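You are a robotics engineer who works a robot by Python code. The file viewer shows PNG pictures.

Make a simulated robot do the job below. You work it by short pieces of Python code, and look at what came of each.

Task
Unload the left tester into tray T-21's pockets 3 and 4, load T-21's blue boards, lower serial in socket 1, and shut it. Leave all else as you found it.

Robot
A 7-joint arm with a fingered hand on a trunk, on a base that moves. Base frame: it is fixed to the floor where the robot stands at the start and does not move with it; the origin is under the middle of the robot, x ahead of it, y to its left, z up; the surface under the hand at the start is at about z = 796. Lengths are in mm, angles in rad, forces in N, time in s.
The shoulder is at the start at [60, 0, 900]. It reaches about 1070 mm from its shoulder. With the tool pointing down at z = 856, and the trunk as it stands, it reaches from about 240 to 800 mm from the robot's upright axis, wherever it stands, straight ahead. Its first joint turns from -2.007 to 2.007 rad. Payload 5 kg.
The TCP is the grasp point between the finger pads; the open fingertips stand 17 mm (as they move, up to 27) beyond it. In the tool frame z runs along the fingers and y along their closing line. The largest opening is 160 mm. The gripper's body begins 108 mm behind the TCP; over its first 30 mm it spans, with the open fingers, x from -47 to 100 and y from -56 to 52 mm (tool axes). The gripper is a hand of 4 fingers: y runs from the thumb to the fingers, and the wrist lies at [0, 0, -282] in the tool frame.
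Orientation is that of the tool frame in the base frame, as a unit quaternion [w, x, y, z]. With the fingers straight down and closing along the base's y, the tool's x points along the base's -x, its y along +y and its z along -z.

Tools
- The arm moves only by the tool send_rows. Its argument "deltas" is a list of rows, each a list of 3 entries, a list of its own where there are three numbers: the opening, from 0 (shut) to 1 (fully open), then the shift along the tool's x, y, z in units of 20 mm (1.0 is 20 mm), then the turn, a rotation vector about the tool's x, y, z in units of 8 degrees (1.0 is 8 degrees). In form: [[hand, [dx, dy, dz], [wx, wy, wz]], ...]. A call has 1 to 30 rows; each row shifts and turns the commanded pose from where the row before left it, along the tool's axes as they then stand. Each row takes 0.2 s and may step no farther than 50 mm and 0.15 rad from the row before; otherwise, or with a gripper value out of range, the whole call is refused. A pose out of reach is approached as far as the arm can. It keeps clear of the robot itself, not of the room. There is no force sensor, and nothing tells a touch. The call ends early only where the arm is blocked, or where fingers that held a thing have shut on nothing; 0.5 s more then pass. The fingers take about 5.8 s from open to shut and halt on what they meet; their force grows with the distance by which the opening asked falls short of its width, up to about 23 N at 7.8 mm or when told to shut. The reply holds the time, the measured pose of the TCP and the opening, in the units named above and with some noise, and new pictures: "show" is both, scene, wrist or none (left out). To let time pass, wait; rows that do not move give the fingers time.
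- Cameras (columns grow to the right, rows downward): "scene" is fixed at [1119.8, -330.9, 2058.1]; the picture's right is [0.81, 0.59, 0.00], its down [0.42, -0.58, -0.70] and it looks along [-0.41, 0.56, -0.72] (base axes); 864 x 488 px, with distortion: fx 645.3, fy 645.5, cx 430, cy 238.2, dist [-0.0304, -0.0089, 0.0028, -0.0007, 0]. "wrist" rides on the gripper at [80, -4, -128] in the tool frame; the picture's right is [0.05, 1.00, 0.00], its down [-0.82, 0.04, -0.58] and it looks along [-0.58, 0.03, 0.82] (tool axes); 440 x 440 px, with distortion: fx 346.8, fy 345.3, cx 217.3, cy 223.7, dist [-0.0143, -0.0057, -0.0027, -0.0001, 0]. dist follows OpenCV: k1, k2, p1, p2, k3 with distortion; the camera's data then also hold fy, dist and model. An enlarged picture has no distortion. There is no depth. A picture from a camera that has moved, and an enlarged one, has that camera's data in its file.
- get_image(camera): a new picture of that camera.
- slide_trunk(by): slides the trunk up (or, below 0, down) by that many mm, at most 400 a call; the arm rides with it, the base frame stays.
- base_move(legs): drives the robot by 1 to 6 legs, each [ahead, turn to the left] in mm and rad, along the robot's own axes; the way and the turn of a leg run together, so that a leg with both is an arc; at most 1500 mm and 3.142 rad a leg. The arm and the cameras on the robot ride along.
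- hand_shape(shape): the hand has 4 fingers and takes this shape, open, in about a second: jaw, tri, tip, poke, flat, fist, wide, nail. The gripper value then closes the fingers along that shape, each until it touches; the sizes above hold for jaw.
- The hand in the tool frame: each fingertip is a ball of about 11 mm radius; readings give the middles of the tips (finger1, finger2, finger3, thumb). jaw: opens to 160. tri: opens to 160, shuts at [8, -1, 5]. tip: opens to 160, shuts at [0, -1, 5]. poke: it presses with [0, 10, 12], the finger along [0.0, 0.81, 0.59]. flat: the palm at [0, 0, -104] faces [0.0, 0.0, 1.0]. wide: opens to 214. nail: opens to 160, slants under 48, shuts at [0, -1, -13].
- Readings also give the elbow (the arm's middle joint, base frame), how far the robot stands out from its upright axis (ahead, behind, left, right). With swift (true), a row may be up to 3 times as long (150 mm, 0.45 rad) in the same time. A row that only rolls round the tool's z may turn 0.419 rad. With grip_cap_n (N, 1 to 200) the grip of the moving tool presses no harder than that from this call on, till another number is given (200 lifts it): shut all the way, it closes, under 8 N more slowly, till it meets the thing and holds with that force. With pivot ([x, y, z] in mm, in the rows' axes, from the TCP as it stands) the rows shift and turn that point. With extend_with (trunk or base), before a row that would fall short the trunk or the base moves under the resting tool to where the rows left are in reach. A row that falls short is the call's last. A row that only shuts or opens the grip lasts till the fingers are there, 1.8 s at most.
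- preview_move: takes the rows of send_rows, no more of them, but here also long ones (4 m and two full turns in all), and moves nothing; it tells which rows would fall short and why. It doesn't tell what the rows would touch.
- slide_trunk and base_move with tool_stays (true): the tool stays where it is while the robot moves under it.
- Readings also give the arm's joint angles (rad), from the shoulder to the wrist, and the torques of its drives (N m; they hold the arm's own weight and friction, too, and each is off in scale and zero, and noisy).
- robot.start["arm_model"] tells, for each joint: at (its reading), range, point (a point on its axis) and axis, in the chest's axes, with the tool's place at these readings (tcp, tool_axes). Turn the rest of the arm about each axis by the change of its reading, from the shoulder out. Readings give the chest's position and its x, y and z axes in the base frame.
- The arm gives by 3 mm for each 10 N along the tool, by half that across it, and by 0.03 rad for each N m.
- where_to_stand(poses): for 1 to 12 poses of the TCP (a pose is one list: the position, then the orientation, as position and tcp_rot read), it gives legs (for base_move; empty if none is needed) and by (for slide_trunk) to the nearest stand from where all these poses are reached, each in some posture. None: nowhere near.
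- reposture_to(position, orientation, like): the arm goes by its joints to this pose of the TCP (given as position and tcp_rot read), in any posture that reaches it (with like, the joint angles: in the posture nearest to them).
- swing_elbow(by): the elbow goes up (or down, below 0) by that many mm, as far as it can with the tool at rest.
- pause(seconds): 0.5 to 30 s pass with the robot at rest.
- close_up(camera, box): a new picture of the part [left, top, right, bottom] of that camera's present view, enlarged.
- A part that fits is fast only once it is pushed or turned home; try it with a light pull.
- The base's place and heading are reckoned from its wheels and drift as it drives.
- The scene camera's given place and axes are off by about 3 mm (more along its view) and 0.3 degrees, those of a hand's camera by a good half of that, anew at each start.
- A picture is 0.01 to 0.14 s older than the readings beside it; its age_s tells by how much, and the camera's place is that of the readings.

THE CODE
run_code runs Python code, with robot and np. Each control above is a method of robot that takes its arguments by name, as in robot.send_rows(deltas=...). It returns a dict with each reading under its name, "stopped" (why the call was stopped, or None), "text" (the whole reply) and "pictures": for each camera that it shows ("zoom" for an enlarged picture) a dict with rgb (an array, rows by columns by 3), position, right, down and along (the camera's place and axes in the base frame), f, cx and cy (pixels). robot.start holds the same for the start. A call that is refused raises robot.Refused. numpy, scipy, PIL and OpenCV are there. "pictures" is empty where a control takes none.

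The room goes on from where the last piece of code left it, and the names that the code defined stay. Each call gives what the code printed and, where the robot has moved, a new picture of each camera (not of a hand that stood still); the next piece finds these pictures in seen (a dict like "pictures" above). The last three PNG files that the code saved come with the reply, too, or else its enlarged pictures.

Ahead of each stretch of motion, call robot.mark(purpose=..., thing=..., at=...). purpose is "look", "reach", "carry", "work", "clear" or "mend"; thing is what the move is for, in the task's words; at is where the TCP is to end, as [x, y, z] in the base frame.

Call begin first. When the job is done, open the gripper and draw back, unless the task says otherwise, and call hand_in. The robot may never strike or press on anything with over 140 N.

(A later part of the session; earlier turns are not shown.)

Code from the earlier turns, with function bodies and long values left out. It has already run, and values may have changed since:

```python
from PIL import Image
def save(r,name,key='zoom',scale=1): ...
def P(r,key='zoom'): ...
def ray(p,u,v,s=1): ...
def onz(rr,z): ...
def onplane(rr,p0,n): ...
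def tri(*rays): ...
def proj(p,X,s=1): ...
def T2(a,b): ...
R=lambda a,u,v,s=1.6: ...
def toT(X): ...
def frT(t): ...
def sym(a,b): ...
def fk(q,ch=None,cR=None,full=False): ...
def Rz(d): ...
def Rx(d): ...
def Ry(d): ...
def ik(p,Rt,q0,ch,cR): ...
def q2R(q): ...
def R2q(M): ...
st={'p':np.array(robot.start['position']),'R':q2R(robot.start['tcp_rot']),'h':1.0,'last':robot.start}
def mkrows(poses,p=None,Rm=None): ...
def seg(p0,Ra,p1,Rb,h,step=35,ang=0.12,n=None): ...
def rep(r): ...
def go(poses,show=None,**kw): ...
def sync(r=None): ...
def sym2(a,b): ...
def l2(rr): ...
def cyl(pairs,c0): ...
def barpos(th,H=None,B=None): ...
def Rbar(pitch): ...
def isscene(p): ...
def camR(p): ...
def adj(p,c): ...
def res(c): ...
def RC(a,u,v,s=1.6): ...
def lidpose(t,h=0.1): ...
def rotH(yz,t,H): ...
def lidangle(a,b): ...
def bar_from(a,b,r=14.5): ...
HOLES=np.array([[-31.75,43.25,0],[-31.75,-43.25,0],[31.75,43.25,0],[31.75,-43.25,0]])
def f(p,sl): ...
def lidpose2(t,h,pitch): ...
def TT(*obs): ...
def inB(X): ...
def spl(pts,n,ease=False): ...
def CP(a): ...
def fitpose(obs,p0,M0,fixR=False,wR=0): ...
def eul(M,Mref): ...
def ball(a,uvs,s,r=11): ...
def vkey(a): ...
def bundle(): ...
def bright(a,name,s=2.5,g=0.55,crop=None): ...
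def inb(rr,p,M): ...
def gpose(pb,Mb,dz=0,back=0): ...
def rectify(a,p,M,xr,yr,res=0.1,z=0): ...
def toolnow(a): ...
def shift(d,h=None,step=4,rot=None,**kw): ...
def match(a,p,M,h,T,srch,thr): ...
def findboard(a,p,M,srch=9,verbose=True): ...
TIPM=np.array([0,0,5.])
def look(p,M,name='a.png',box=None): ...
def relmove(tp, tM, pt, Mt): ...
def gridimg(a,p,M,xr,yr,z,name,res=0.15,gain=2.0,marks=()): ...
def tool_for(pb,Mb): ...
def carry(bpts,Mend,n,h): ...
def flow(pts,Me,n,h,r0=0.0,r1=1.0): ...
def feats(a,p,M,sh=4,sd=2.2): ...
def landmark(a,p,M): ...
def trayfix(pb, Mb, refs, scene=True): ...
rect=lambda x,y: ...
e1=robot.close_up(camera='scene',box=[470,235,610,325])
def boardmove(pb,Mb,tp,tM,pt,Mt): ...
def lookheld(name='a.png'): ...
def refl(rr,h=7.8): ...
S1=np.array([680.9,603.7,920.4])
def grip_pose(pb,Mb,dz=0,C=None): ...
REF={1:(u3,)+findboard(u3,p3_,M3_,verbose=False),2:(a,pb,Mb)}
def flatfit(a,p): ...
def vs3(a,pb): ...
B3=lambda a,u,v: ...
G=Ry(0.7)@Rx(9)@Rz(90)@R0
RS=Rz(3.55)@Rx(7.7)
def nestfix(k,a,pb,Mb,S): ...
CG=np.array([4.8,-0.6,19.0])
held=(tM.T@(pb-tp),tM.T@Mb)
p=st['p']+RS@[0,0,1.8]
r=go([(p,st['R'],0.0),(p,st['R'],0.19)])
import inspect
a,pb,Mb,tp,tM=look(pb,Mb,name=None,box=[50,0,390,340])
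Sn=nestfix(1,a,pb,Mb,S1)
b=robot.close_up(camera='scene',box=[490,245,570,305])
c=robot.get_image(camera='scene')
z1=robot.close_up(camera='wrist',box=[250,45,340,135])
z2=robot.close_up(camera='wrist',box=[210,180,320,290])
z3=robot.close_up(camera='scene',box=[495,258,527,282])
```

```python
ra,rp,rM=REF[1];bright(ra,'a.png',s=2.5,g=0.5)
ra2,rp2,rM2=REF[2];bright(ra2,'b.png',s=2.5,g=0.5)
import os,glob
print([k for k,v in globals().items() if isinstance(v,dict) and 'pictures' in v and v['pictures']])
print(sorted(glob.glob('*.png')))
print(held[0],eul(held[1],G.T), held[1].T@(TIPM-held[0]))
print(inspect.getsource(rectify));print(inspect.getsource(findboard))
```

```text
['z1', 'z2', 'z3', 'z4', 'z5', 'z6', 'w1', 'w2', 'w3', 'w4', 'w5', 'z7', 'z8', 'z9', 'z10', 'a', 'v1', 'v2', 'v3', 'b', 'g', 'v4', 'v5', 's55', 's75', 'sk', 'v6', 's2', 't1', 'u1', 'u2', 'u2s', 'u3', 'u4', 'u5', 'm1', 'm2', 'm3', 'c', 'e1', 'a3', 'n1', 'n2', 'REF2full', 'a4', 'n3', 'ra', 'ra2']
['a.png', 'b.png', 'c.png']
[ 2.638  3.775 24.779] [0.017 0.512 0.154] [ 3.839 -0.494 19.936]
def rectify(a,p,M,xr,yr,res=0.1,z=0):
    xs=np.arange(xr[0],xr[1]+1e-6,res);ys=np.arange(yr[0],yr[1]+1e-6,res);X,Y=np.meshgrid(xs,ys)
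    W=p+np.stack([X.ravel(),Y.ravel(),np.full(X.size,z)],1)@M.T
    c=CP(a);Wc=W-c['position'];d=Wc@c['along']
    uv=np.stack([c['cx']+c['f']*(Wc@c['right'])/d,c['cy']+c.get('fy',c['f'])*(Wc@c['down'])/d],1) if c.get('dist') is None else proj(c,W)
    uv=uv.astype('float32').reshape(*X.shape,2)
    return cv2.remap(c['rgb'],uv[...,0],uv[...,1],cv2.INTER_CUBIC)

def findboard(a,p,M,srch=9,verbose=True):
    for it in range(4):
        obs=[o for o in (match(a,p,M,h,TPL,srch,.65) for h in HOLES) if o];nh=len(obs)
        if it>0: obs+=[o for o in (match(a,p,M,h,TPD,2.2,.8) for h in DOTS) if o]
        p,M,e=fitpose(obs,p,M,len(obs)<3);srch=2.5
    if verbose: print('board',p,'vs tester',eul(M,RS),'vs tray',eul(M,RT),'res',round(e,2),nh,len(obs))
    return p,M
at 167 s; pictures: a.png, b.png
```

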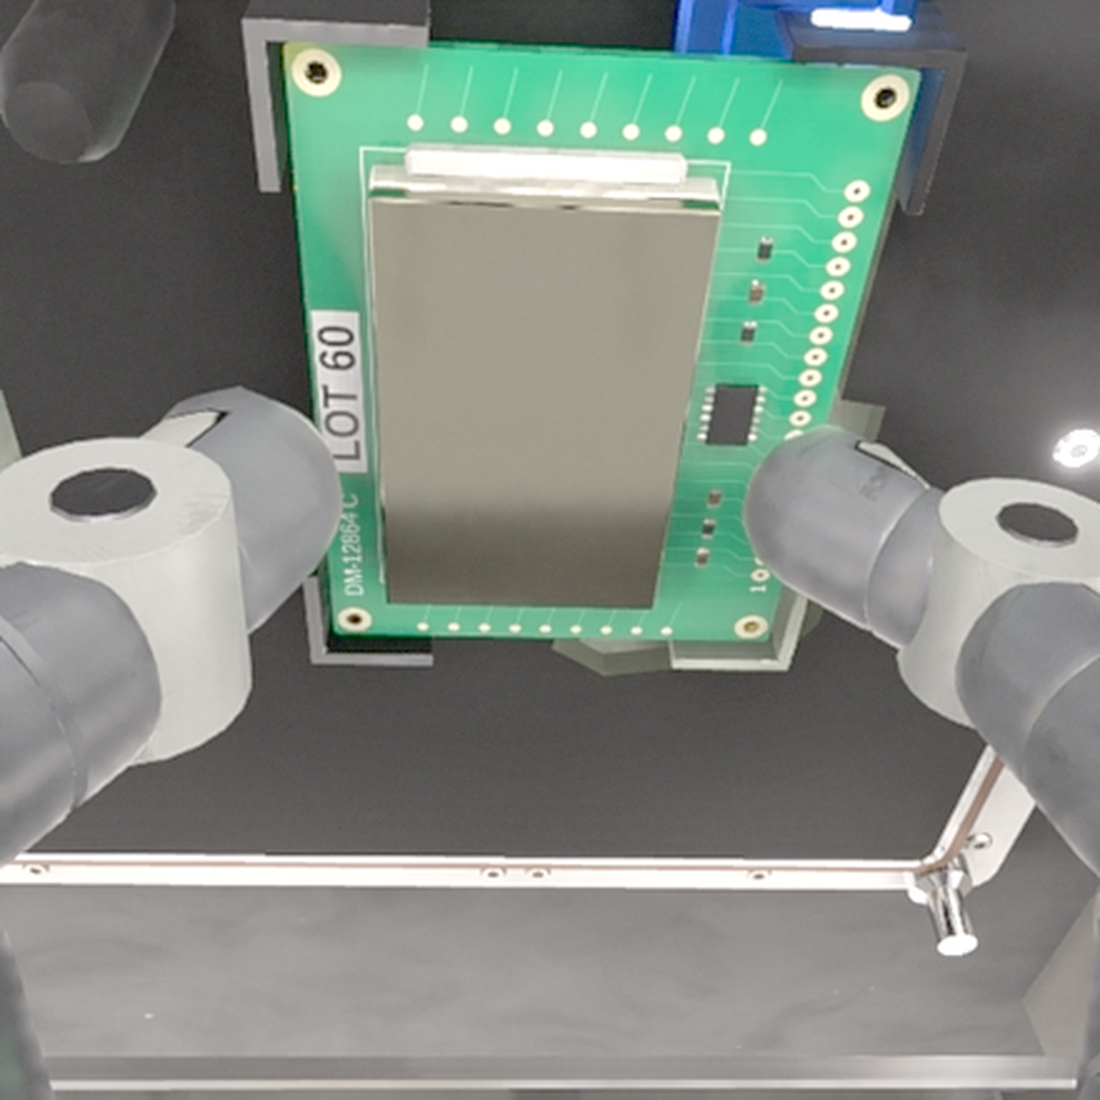

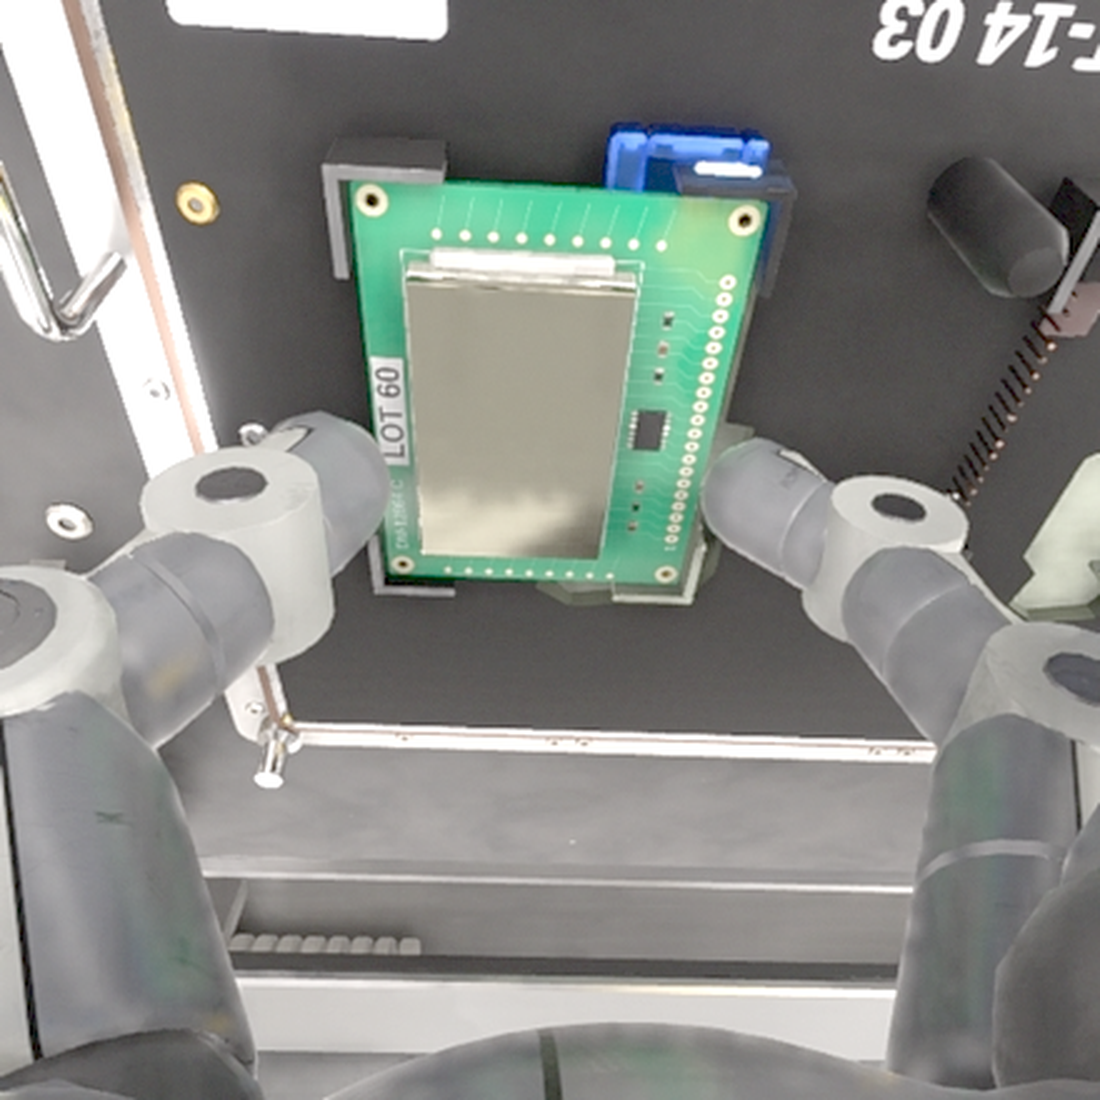

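```python
names=['sk','v6','s2','t1','u1','u2','u2s','u3','u4','u5','m1','m2','m3','e1','a3','n1','n2','REF2full','a4','n3']
from PIL import ImageDraw
sheet=Image.new('RGB',(5*320,4*300))
for i,n in enumerate(names):
    pic=list(globals()[n]['pictures'].values())[0]
    im=Image.fromarray(np.clip((pic['rgb']/255.)**.6*280,0,255).astype('uint8'));im.thumbnail((318,298));ImageDraw.Draw(im).text((3,3),n,fill=(255,0,0))
    sheet.paste(im,((i%5)*320,(i//5)*300))
sheet.save('a.png')
```

```text
at 167 s; pictures: a.png
```

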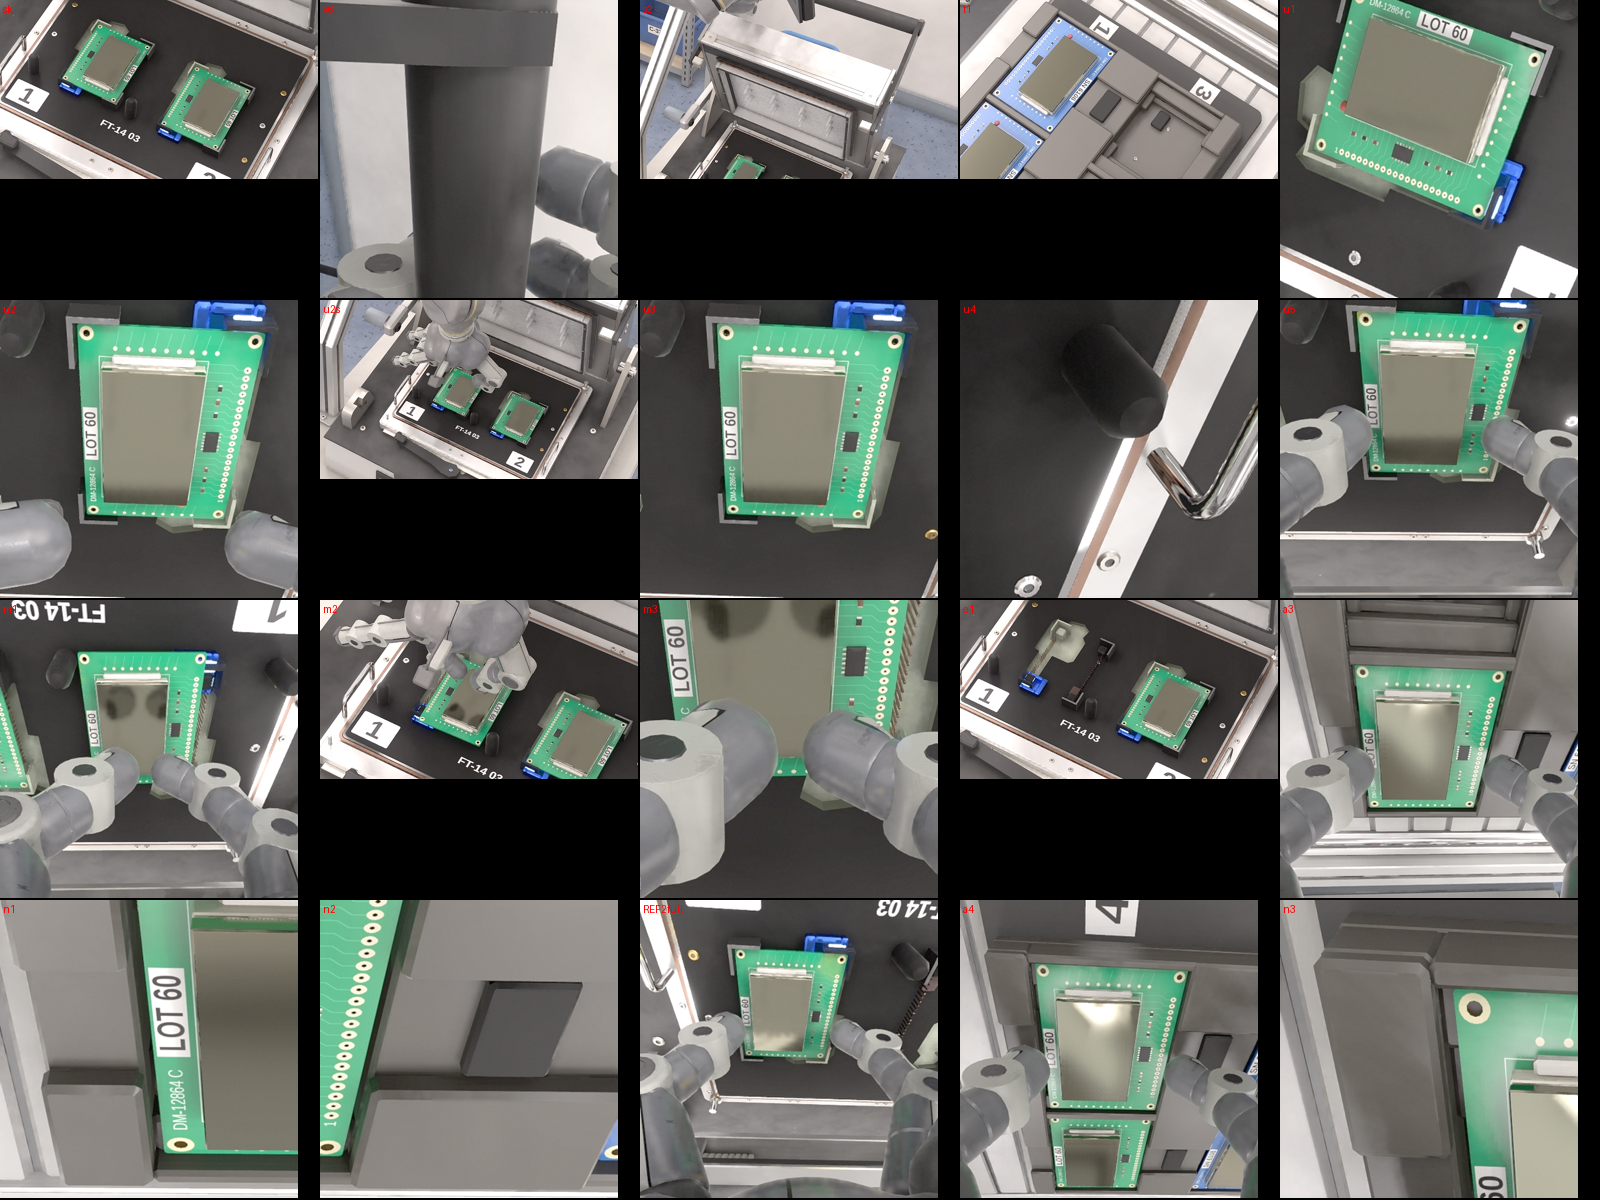

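```python
pic=P(e1)['rgb'];print(pic.shape)
im=Image.fromarray(np.clip((pic/255.)**.5*290,0,255).astype('uint8')).crop((130,30,450,330)).resize((1280,1200),Image.LANCZOS);im.save('a.png')
zz=robot.close_up(camera='scene',box=[494,268,512,280]);print(P(zz)['f'],P(z3)['f'],P(z3)['rgb'].shape)
im=Image.fromarray(np.clip((P(z3)['rgb']/255.)**.5*290,0,255).astype('uint8')).crop((80,230,320,470)).resize((1200,1200),Image.LANCZOS);im.save('b.png')
def onz(a_,u,v,s,z,p=None,M=None):
    p=Sn if p is None else p;M=RS if M is None else M
    o,d=RC(a_,u,v,s);o=M.T@(o-p);d=M.T@d;return o+d*(z-o[2])/d[2]
print('cam in nest',RS.T@(CP(z1)['position']-Sn))
for nm,(u,v) in dict(wall_in_L=(392,404),wall_in_corner=(836,428),wall_out_L=(400,358),wall_out_corner=(900,378),sidewall_end_in=(728,843)).items():
    print(nm,onz(z1,u,v,2.2,4.2),onz(z1,u,v,2.2,3.7))
for nm,(u,v) in dict(bot_edge_L=(392,407),bot_edge_R=(720,430)).items():
    x=onz(z1,u,v,2.2,-1.6,pb,Mb);print(nm,x,RS.T@(pb+Mb@x-Sn))
for nm,(u,v) in dict(top_edge_L=(392,423),top_edge_R=(720,447),side=(762,500)).items():
    x=onz(z1,u,v,2.2,0,pb,Mb);print(nm,x,RS.T@(pb+Mb@x-Sn))
```

```text
(486, 864, 3)
9808.2 9808.2 (486, 864, 3)
cam in nest [  11.901 -102.474  140.12 ]
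wall_in_L [-19.44  -48.398   4.2  ] [-19.556 -48.199   3.7  ]
wall_in_corner [-36.076 -48.221   4.2  ] [-36.252 -48.021   3.7  ]
wall_out_L [-19.418 -50.077   4.2  ] [-19.534 -49.884   3.7  ]
wall_out_corner [-37.93  -50.143   4.2  ] [-38.114 -49.951   3.7  ]
sidewall_end_in [-36.275 -31.462   4.2  ] [-36.452 -31.201   3.7  ]
bot_edge_L [-21.311 -46.48   -1.6  ] [-19.799 -47.705   2.736]
bot_edge_R [-33.533 -46.451  -1.6  ] [-31.993 -47.706   3.56 ]
top_edge_L [-21.163 -46.547   0.   ] [-19.543 -47.751   4.323]
top_edge_R [-33.29  -46.482   0.   ] [-31.642 -47.716   5.141]
side [-35.317 -44.619   0.   ] [-33.671 -45.859   5.254]
at 167 s; pictures: a.png, b.png
```

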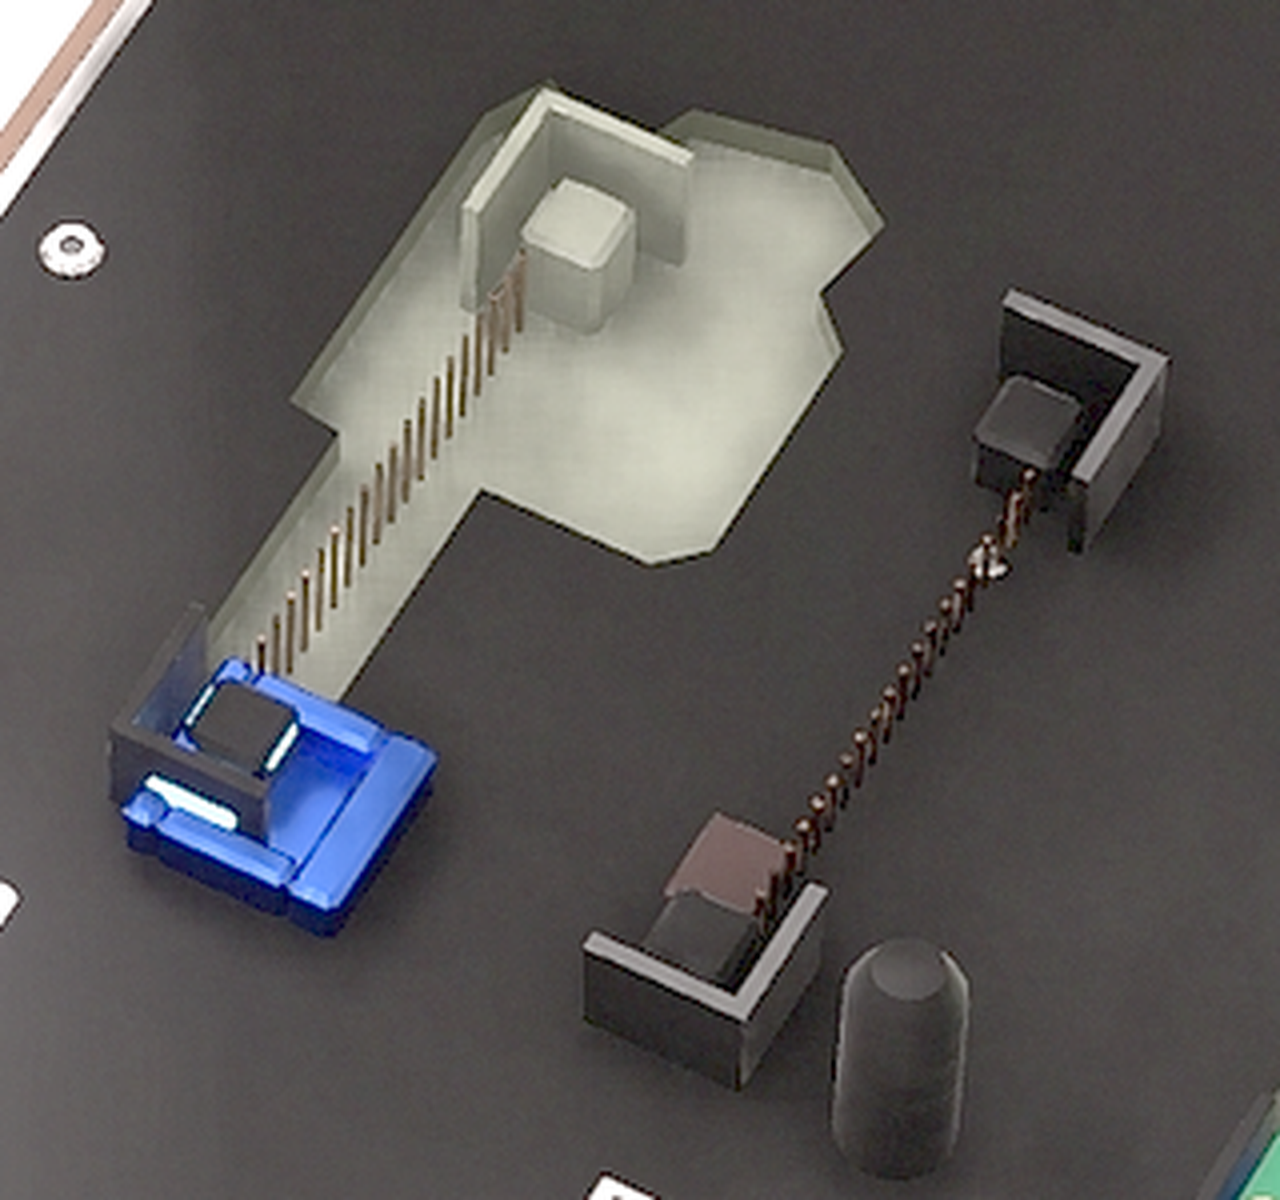

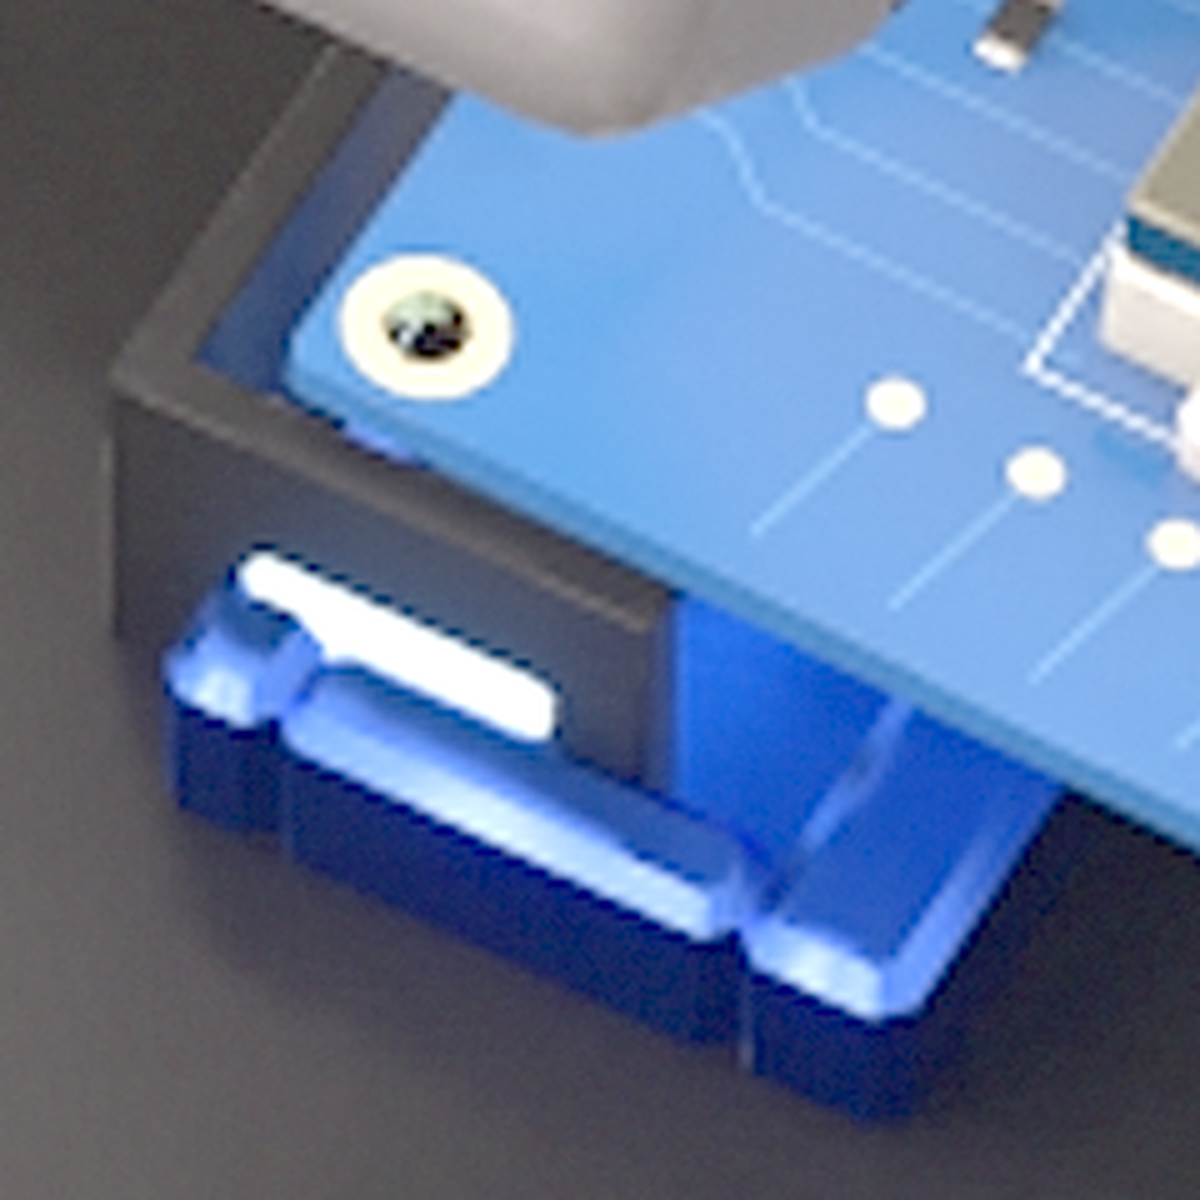

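```python
robot.mark(purpose='clear',thing='blue board SN 6103 in socket 1',at=[float(x) for x in st['p']])
r=go([(st['p'],st['R'],0.28)])
a,pb,Mb,tp,tM=look(pb,Mb,name=None,box=[50,0,390,340])
bright(a,'a.png',s=2.5)
Sn=nestfix(1,a,pb,Mb,S1)
print(r['fingertips'])
```

```text
t 167.3 stopped None pos [687.2, 597.2, 946.5] w 44.3 err [ 0.698 -0.413  1.111] [ 0.498 -0.119 -0.144]
  q [0.023, 0.761, -0.3, 1.531, 0.349, 1.072, 2.697] tau [-2.66, -28.1, -1.38, -7.85, 0.42, 0.22, -0.22] elbow [371.4, 462.1, 1433.9] chest [59.0, 295.9, 1179.0]
board [683.55  603.035 923.766] vs tester [-0.774  3.817  0.189] vs tray [6.929 3.786 0.245] res 0.05 4 14
grip point on board [ 2.267 -0.237 18.13 ] board rot vs nominal [-0.747  3.827  0.529] cam-tcp minus reading [ 0.104  2.239 -0.164]
nest fix [1.165 0.856 0.988] [(0.94, -0.1, 0.0), (0.78, -0.2, 0.0), (1.0, 0.1, -0.2)] 7
board in nest [ 1.439 -1.225  2.459]
[[29.6, 124.3, -14.7], [0.5, 33.3, 5.4], [-30.0, 124.5, -14.6], [0.2, -35.3, 3.6]]
at 167 s; pictures: scene, wrist, a.png
```

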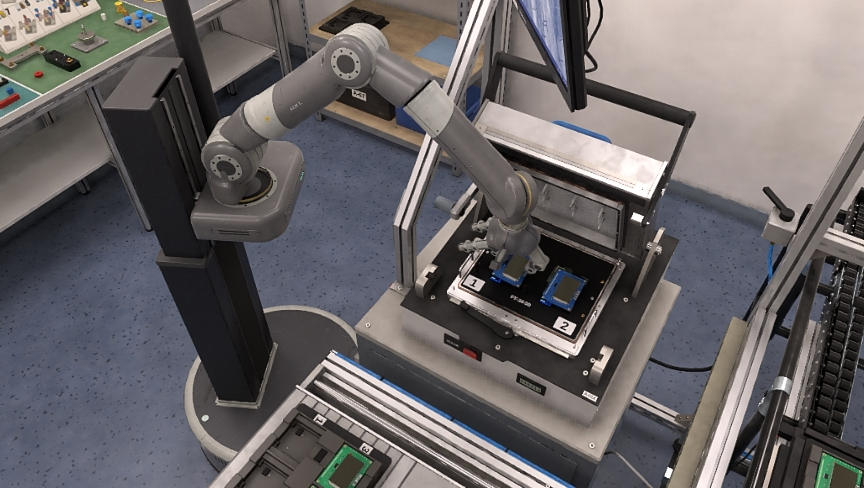

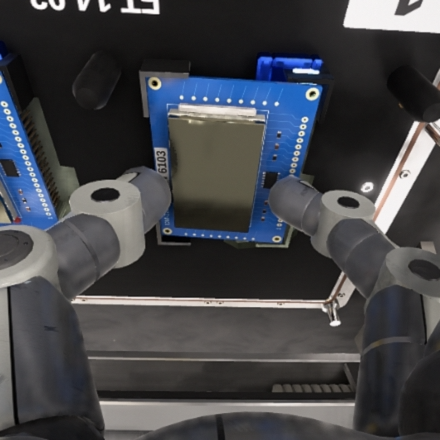

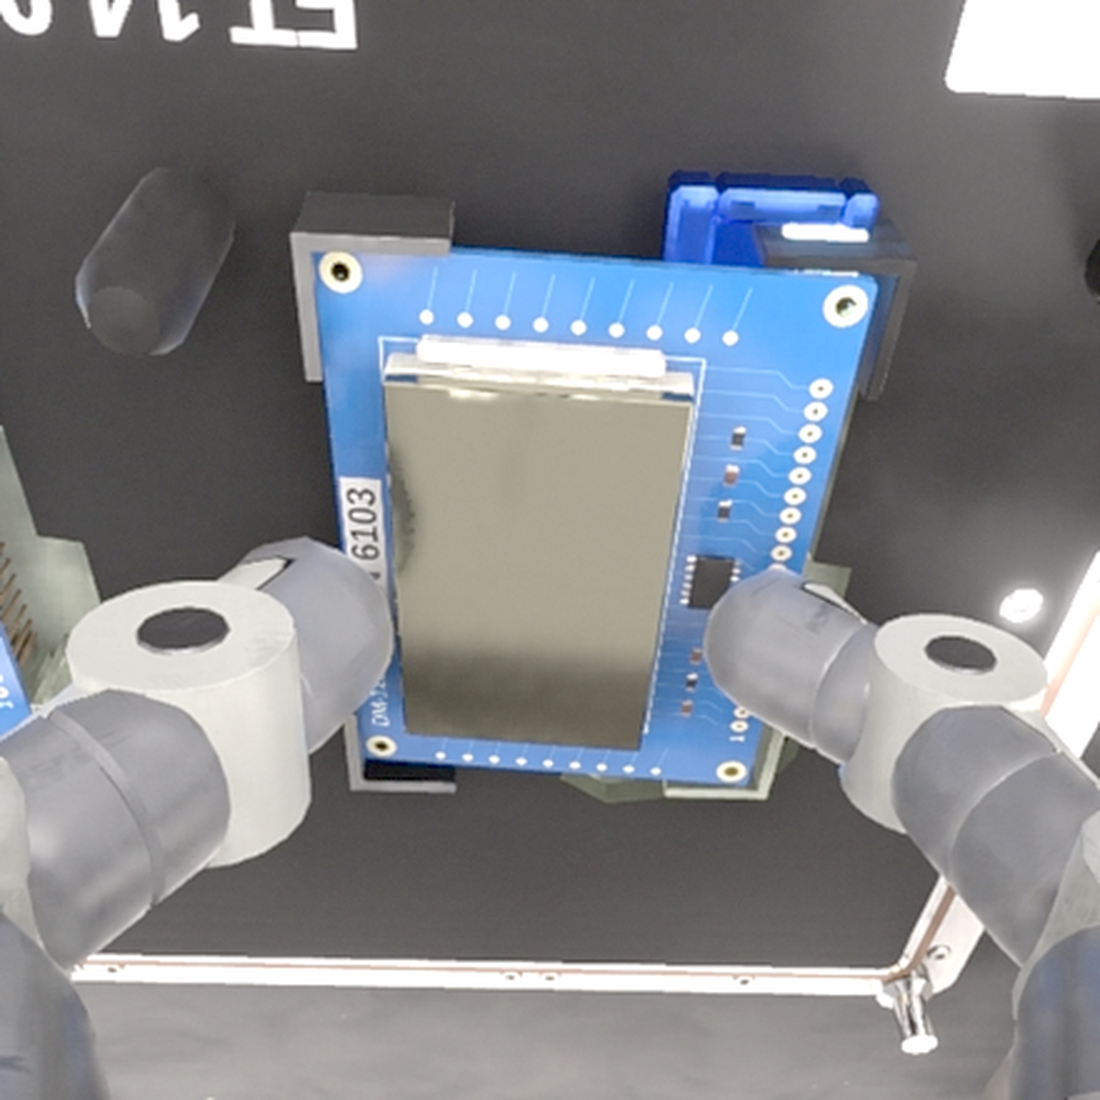

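```python
def spare(pbb,Mbb):
    M=Mbb@held[1].T;p=pbb-M@held[0]
    return [np.round(RS.T@(p+M@np.array(t)-Sn),1) for t in [(30,95,4),(30,105,-1),(30,115,-7)]]
print('now',spare(pb,Mb))
for roll,z in [(1,5.5),(3.8,2.6),(3.5,2.4),(3,2),(2.5,1.7),(2,1.4)]:
    print(roll,z,spare(Sn+RS@[0,0.2,z],RS@Ry(roll)))
# wall top by triangulation
o1,d1=RC(z1,400,358,2.2);o2,d2=RC(z3,80+648/5,230+628/5,1)
def tri2(o1,d1,o2,d2):
    t=np.linalg.lstsq(np.stack([d1,-d2],1),o2-o1,rcond=None)[0];return (o1+d1*t[0]+o2+d2*t[1])/2,np.linalg.norm(o1+d1*t[0]-o2-d2*t[1])
W,e=tri2(o1,d1,o2,d2);o1,d1=RC(z1,662,529,2.2);o2,d2=RC(z3,80+427/5,230+327/5,1);Hh,e2=tri2(o1,d1,o2,d2)
print('wall end rel hole',RS.T@(W-Hh),e,e2, 'hole in nest',[np.round(RS.T@(pb+Mb@h-Sn),2) for h in HOLES])
```

```text
now [array([-88.4, -31.3,  25.4]), array([-98. , -32. ,  31.1]), array([-107.6,  -32.9,   37.7])]
1 5.5 [array([-90.9, -29.8,  23.6]), array([-100.8,  -30.6,   28.8]), array([-110.7,  -31.5,   34.9])]
3.8 2.6 [array([-90. , -29.8,  25.2]), array([-99.6, -30.6,  30.8]), array([-109.2,  -31.5,   37.4])]
3.5 2.4 [array([-90.1, -29.8,  24.5]), array([-99.7, -30.6,  30.1]), array([-109.3,  -31.5,   36.6])]
3 2 [array([-90.3, -29.8,  23.3]), array([-100. ,  -30.6,   28.8]), array([-109.6,  -31.5,   35.3])]
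2.5 1.7 [array([-90.4, -29.8,  22.2]), array([-100.2,  -30.6,   27.6]), array([-109.9,  -31.5,   34. ])]
2 1.4 [array([-90.6, -29.8,  21.1]), array([-100.4,  -30.6,   26.4]), array([-110.2,  -31.5,   32.7])]
wall end rel hole [ 9.033 -3.165 -5.391] 0.351418606983177 0.33150728074972075 hole in nest [array([-30.4 ,  41.93,   3.99]), array([-30.08, -44.56,   5.15]), array([32.96, 42.11, -0.23]), array([ 33.28, -44.38,   0.92])]
at 167 s; pictures: none, as the robot has not moved
```

```python
pg,Mg=grip_pose(pb,Mb,C=np.array([3.6,-0.3,19.0]))
pc,Rc=relmove(tp,tM,pg,Mg)
print(RS.T@(pc-st['p']),eul(Rc,st['R']))
robot.mark(purpose='mend',thing='blue board SN 6103 caught on a guide of socket 1',at=[float(x) for x in pc])
r=go(seg(st['p'],st['R'],pc,Rc,0.22,n=3))
a,pb,Mb,tp,tM=look(pb,Mb,name=None,box=[50,0,390,340])
bright(a,'a.png',s=2.5)
Sn=nestfix(1,a,pb,Mb,S1)
```

```text
[1.725 0.017 0.775] [-3.862  0.748  0.057]
t 168.4 stopped None pos [689.5, 597.5, 948.0] w 34.1 err [ 1.271 -0.133  1.841] [ 0.468 -0.276 -0.187]
  q [0.031, 0.805, -0.307, 1.443, 0.278, 1.199, 2.693] tau [-2.32, -29.34, -1.53, -7.67, 0.51, 0.24, -0.27] elbow [381.8, 465.3, 1418.0] chest [59.0, 295.9, 1179.0]
board [683.655 602.298 923.663] vs tester [-0.729  3.843  0.203] vs tray [6.975 3.811 0.261] res 0.04 4 14
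grip point on board [ 4.542 -1.404 20.174] board rot vs nominal [0.033 0.173 0.044] cam-tcp minus reading [ 0.729  0.047 -0.034]
nest fix [1.322 0.066 1.037] [(0.94, 0.0, 0.1), (0.8, -0.1, -0.1), (1.0, 0.3, 0.3)] 7
board in nest [ 1.341 -1.184  2.406]
at 168 s; pictures: scene, wrist, a.png
```

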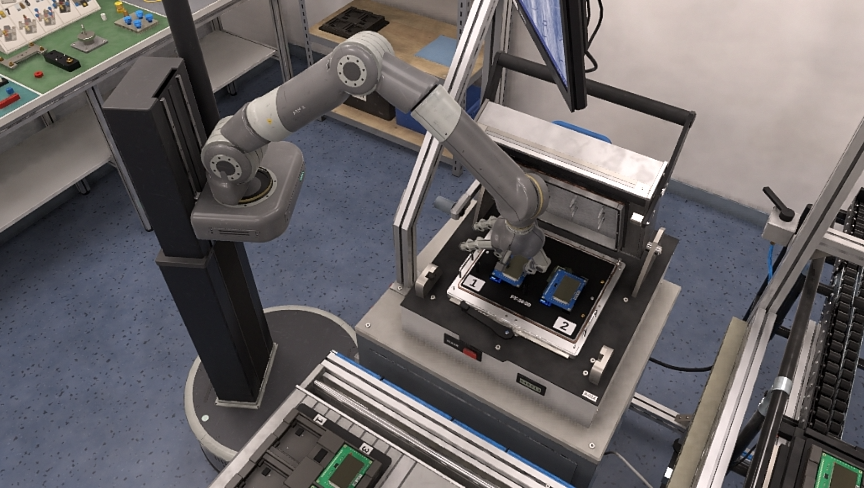

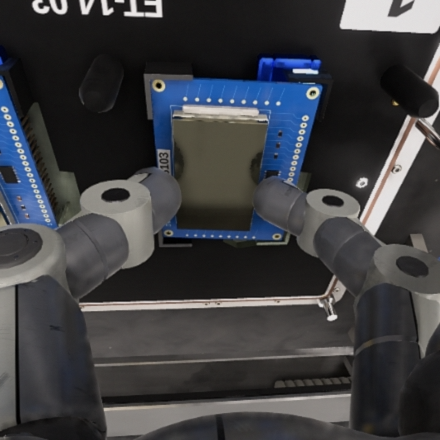

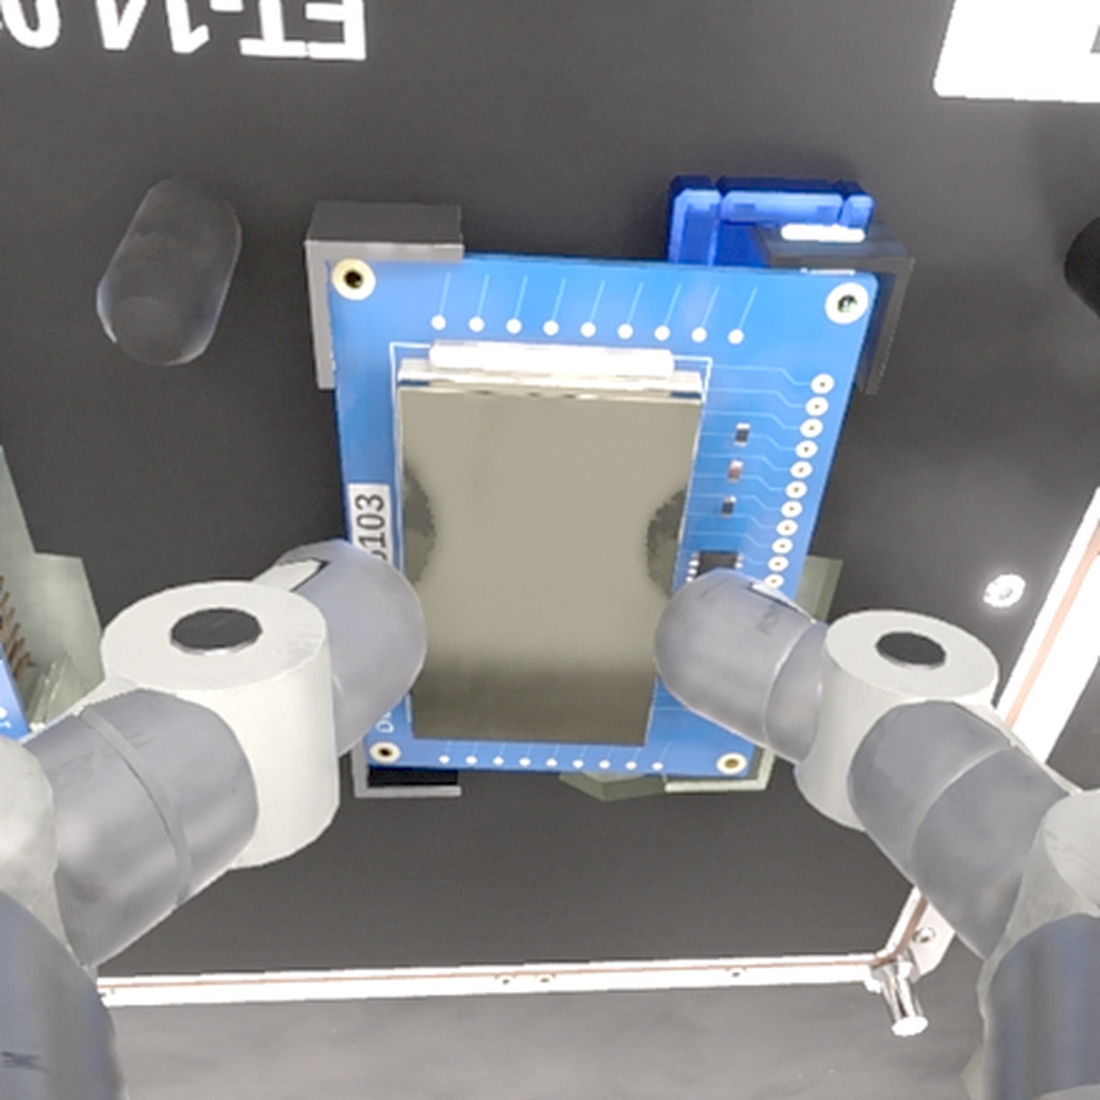

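```python
pc=st['p']+Mb@np.array([-0.8,0.5,-1.2])
r=go([(pc,st['R'],0.22),(pc,st['R'],0.0),(pc,st['R'],0.0)],grip_cap_n=6)
a,pb,Mb,tp,tM=look(pb,Mb,name=None,box=[50,0,390,340])
bright(a,'a.png',s=2.5)
Sn=nestfix(1,a,pb,Mb,S1);print(r['fingertips'])
```

```text
t 170.3 stopped None pos [687.0, 600.5, 947.6] w 15.1 err [-0.311  2.291  2.516] [ 0.053  0.111 -0.115]
  q [0.026, 0.806, -0.309, 1.44, 0.271, 1.206, 2.698] tau [-2.01, -27.65, -1.85, -7.57, 0.21, 0.25, -0.21] elbow [382.1, 466.6, 1418.7] chest [58.9, 295.9, 1179.0]
board [683.962 602.789 922.52 ] vs tester [-0.175  4.727  0.28 ] vs tray [7.529 4.688 0.397] res 0.05 3 13
grip point on board [ 2.926  0.627 19.698] board rot vs nominal [0.842 0.752 0.186] cam-tcp minus reading [ 2.095 -0.647 -0.975]
nest fix [ 2.109  0.541 -0.381] [(0.93, 0.0, 0.1), (0.81, 0.0, -0.1), (1.0, 0.4, 0.4)] 7
board in nest [ 0.891 -1.345  2.629]
[[29.3, 106.8, -0.9], [0.0, 18.3, 6.8], [-30.5, 111.2, -3.7], [0.7, -21.2, 3.4]]
at 170 s; pictures: scene, wrist, a.png
```

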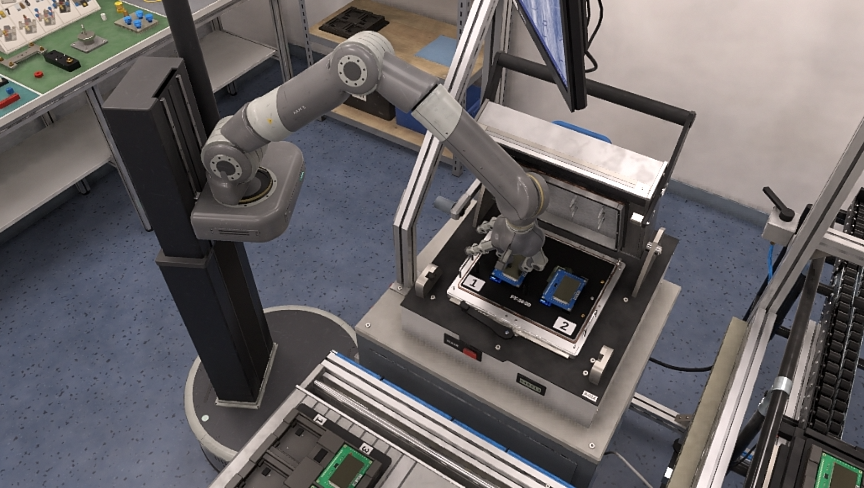

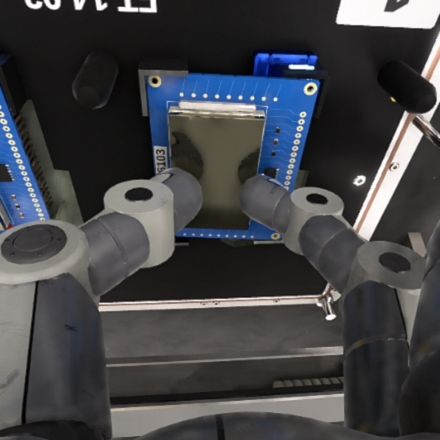

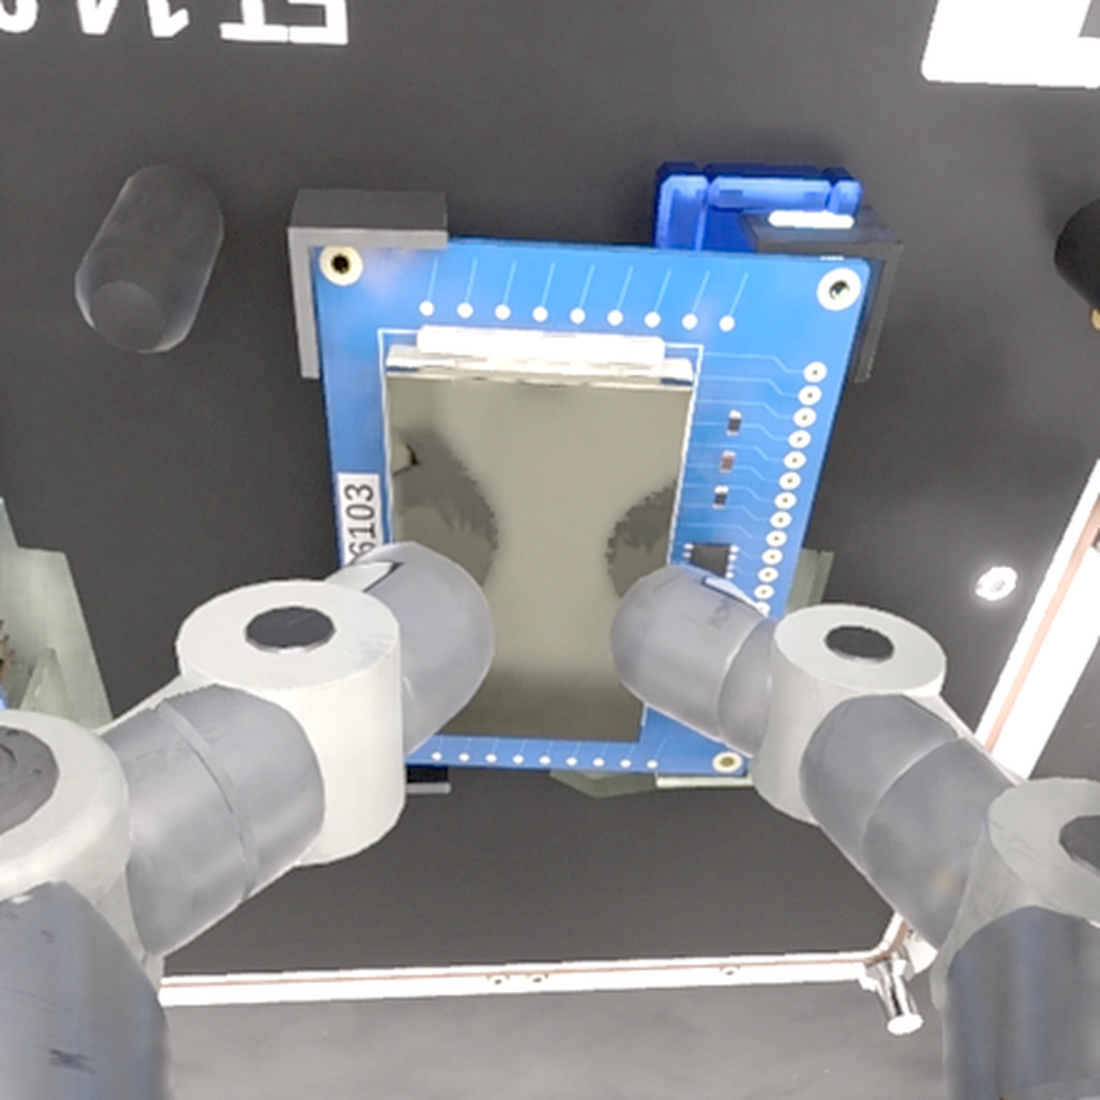

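```python
pc=st['p']+RS@np.array([-0.6,2.2,1.0])
r=go(seg(st['p'],st['R'],pc,st['R'],0.0,n=2))
a,pb,Mb,tp,tM=look(pb,Mb,name=None,box=[50,0,390,340])
bright(a,'a.png',s=2.5)
Sn=nestfix(1,a,pb,Mb,S1);print(r['fingertips'])
```

```text
t 171.2 stopped None pos [685.8, 600.1, 949.7] w 15.2 err [-0.785 -0.114  3.33 ] [ 0.053  0.111 -0.115]
  q [0.038, 0.799, -0.284, 1.442, 0.253, 1.197, 2.717] tau [-1.94, -28.75, -1.63, -8.34, 0.5, 0.43, -0.28] elbow [378.7, 466.5, 1420.8] chest [57.6, 295.9, 1177.9]
board [682.385 603.297 923.226] vs tester [-0.175  4.679  0.123] vs tray [7.529 4.65  0.238] res 0.05 3 13
grip point on board [ 3.06   0.694 19.733] board rot vs nominal [1.033 0.63  0.144] cam-tcp minus reading [ 1.84   0.338 -2.33 ]
nest fix [ 1.848 -0.817 -0.071] [(0.97, 0.0, 0.0), (0.76, 0.0, 0.0), (1.0, 0.6, -0.2)] 7
board in nest [-0.39   0.706  2.937]
[[30.2, 103.4, 0.9], [0.0, 18.3, 6.8], [-30.9, 98.1, 3.1], [0.9, -19.9, 3.4]]
at 171 s; pictures: scene, wrist, a.png
```

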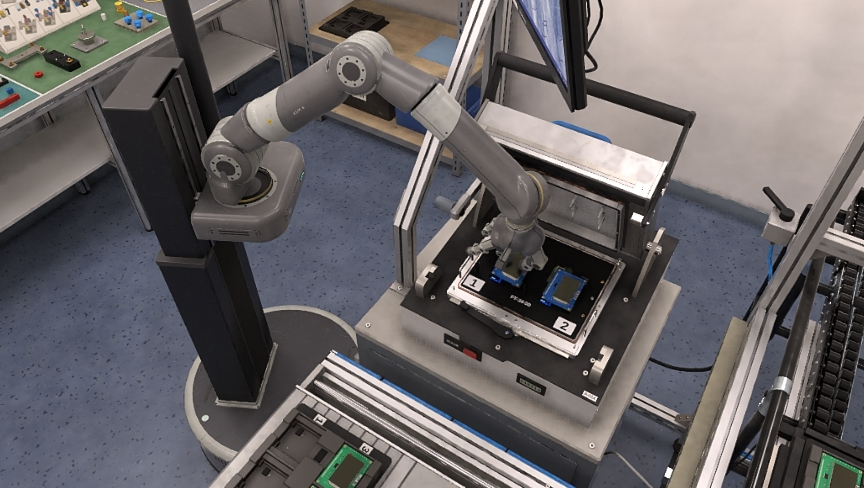

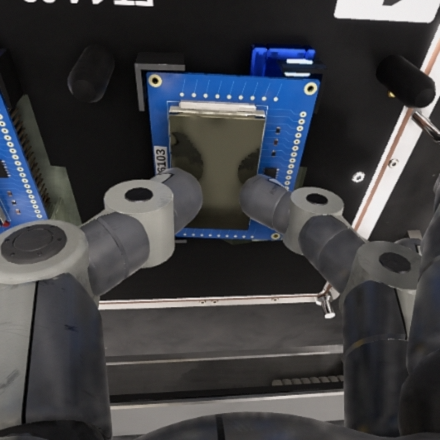

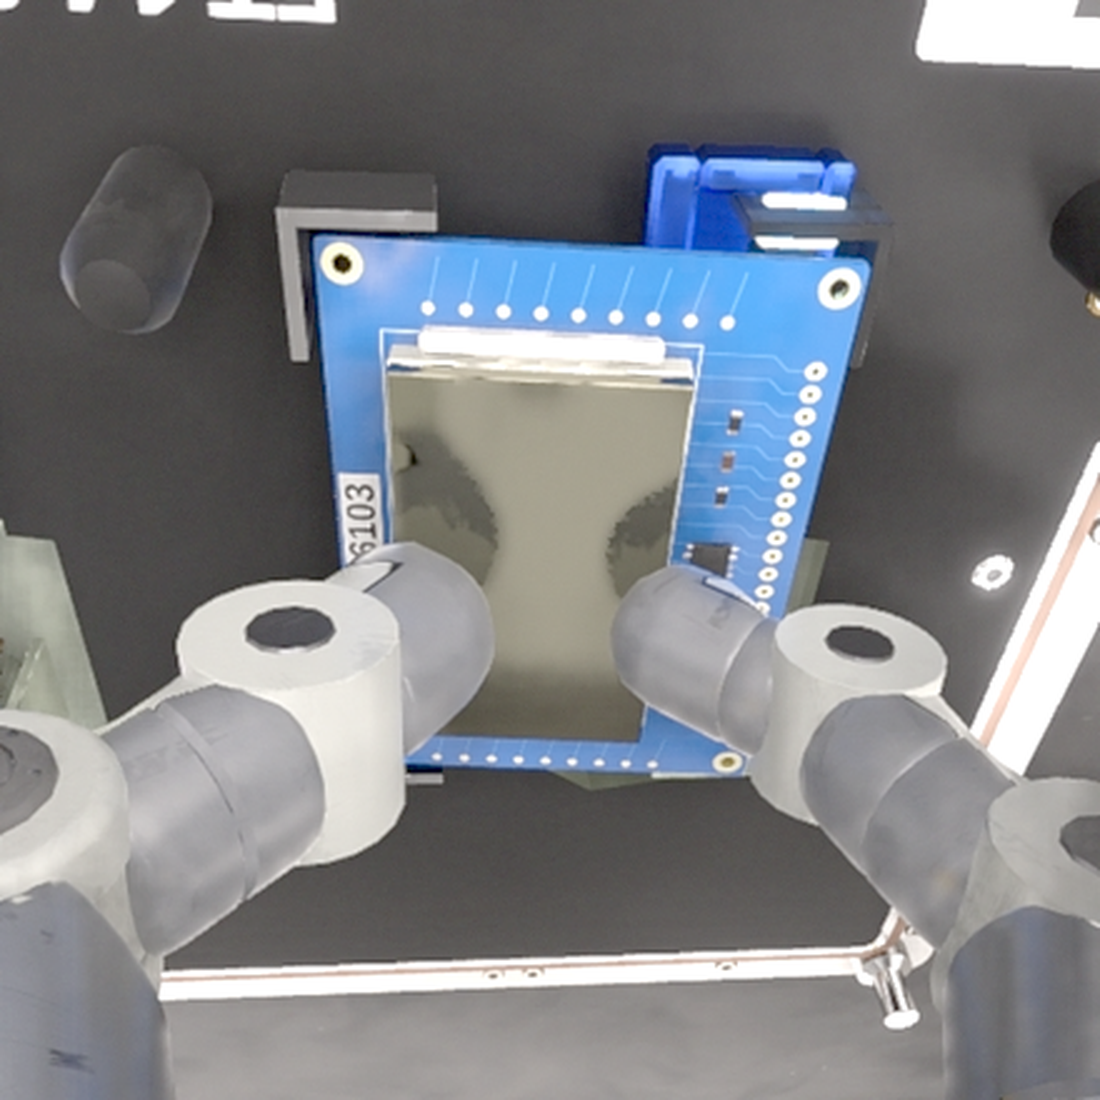

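```python
pc,Rc=boardmove(pb,Mb,tp,tM,Sn+RS@np.array([0.0,0.15,2.0]),RS@Ry(3.2))
print(RS.T@(pc-st['p']),eul(Rc,st['R']))
r=go(seg(st['p'],st['R'],pc,Rc,0.0,n=2))
a,pb,Mb,tp,tM=look(pb,Mb,name=None,box=[50,0,390,340])
bright(a,'a.png',s=2.5)
Sn=nestfix(1,a,pb,Mb,S1);print(r['fingertips'])
```

```text
[-0.24  -0.64  -0.815] [ 1.481 -0.174 -0.087]
t 171.9 stopped None pos [685.4, 600.8, 947.1] w 15.2 err [-0.978  1.124  1.623] [0.333 0.074 0.319]
  q [0.037, 0.785, -0.283, 1.473, 0.278, 1.15, 2.714] tau [-2.6, -29.52, -1.23, -8.35, 0.55, 0.2, -0.19] elbow [375.3, 462.2, 1427.2] chest [57.2, 295.7, 1177.9]
board [681.817 602.784 922.237] vs tester [0.152 3.158 0.431] vs tray [7.856 3.11  0.443] res 0.05 3 13
grip point on board [ 3.123  0.672 19.746] board rot vs nominal [0.996 0.564 0.142] cam-tcp minus reading [ 1.104 -1.073 -0.605]
nest fix [ 1.086 -0.808  0.138] [(0.98, 0.0, 0.1), (0.78, -0.1, 0.0), (1.0, 0.3, 0.1)] 7
board in nest [-0.228  0.091  1.812]
[[30.2, 103.4, 0.9], [0.0, 18.3, 6.8], [-30.7, 95.8, 5.4], [0.9, -19.9, 3.4]]
at 172 s; pictures: scene, wrist, a.png
```

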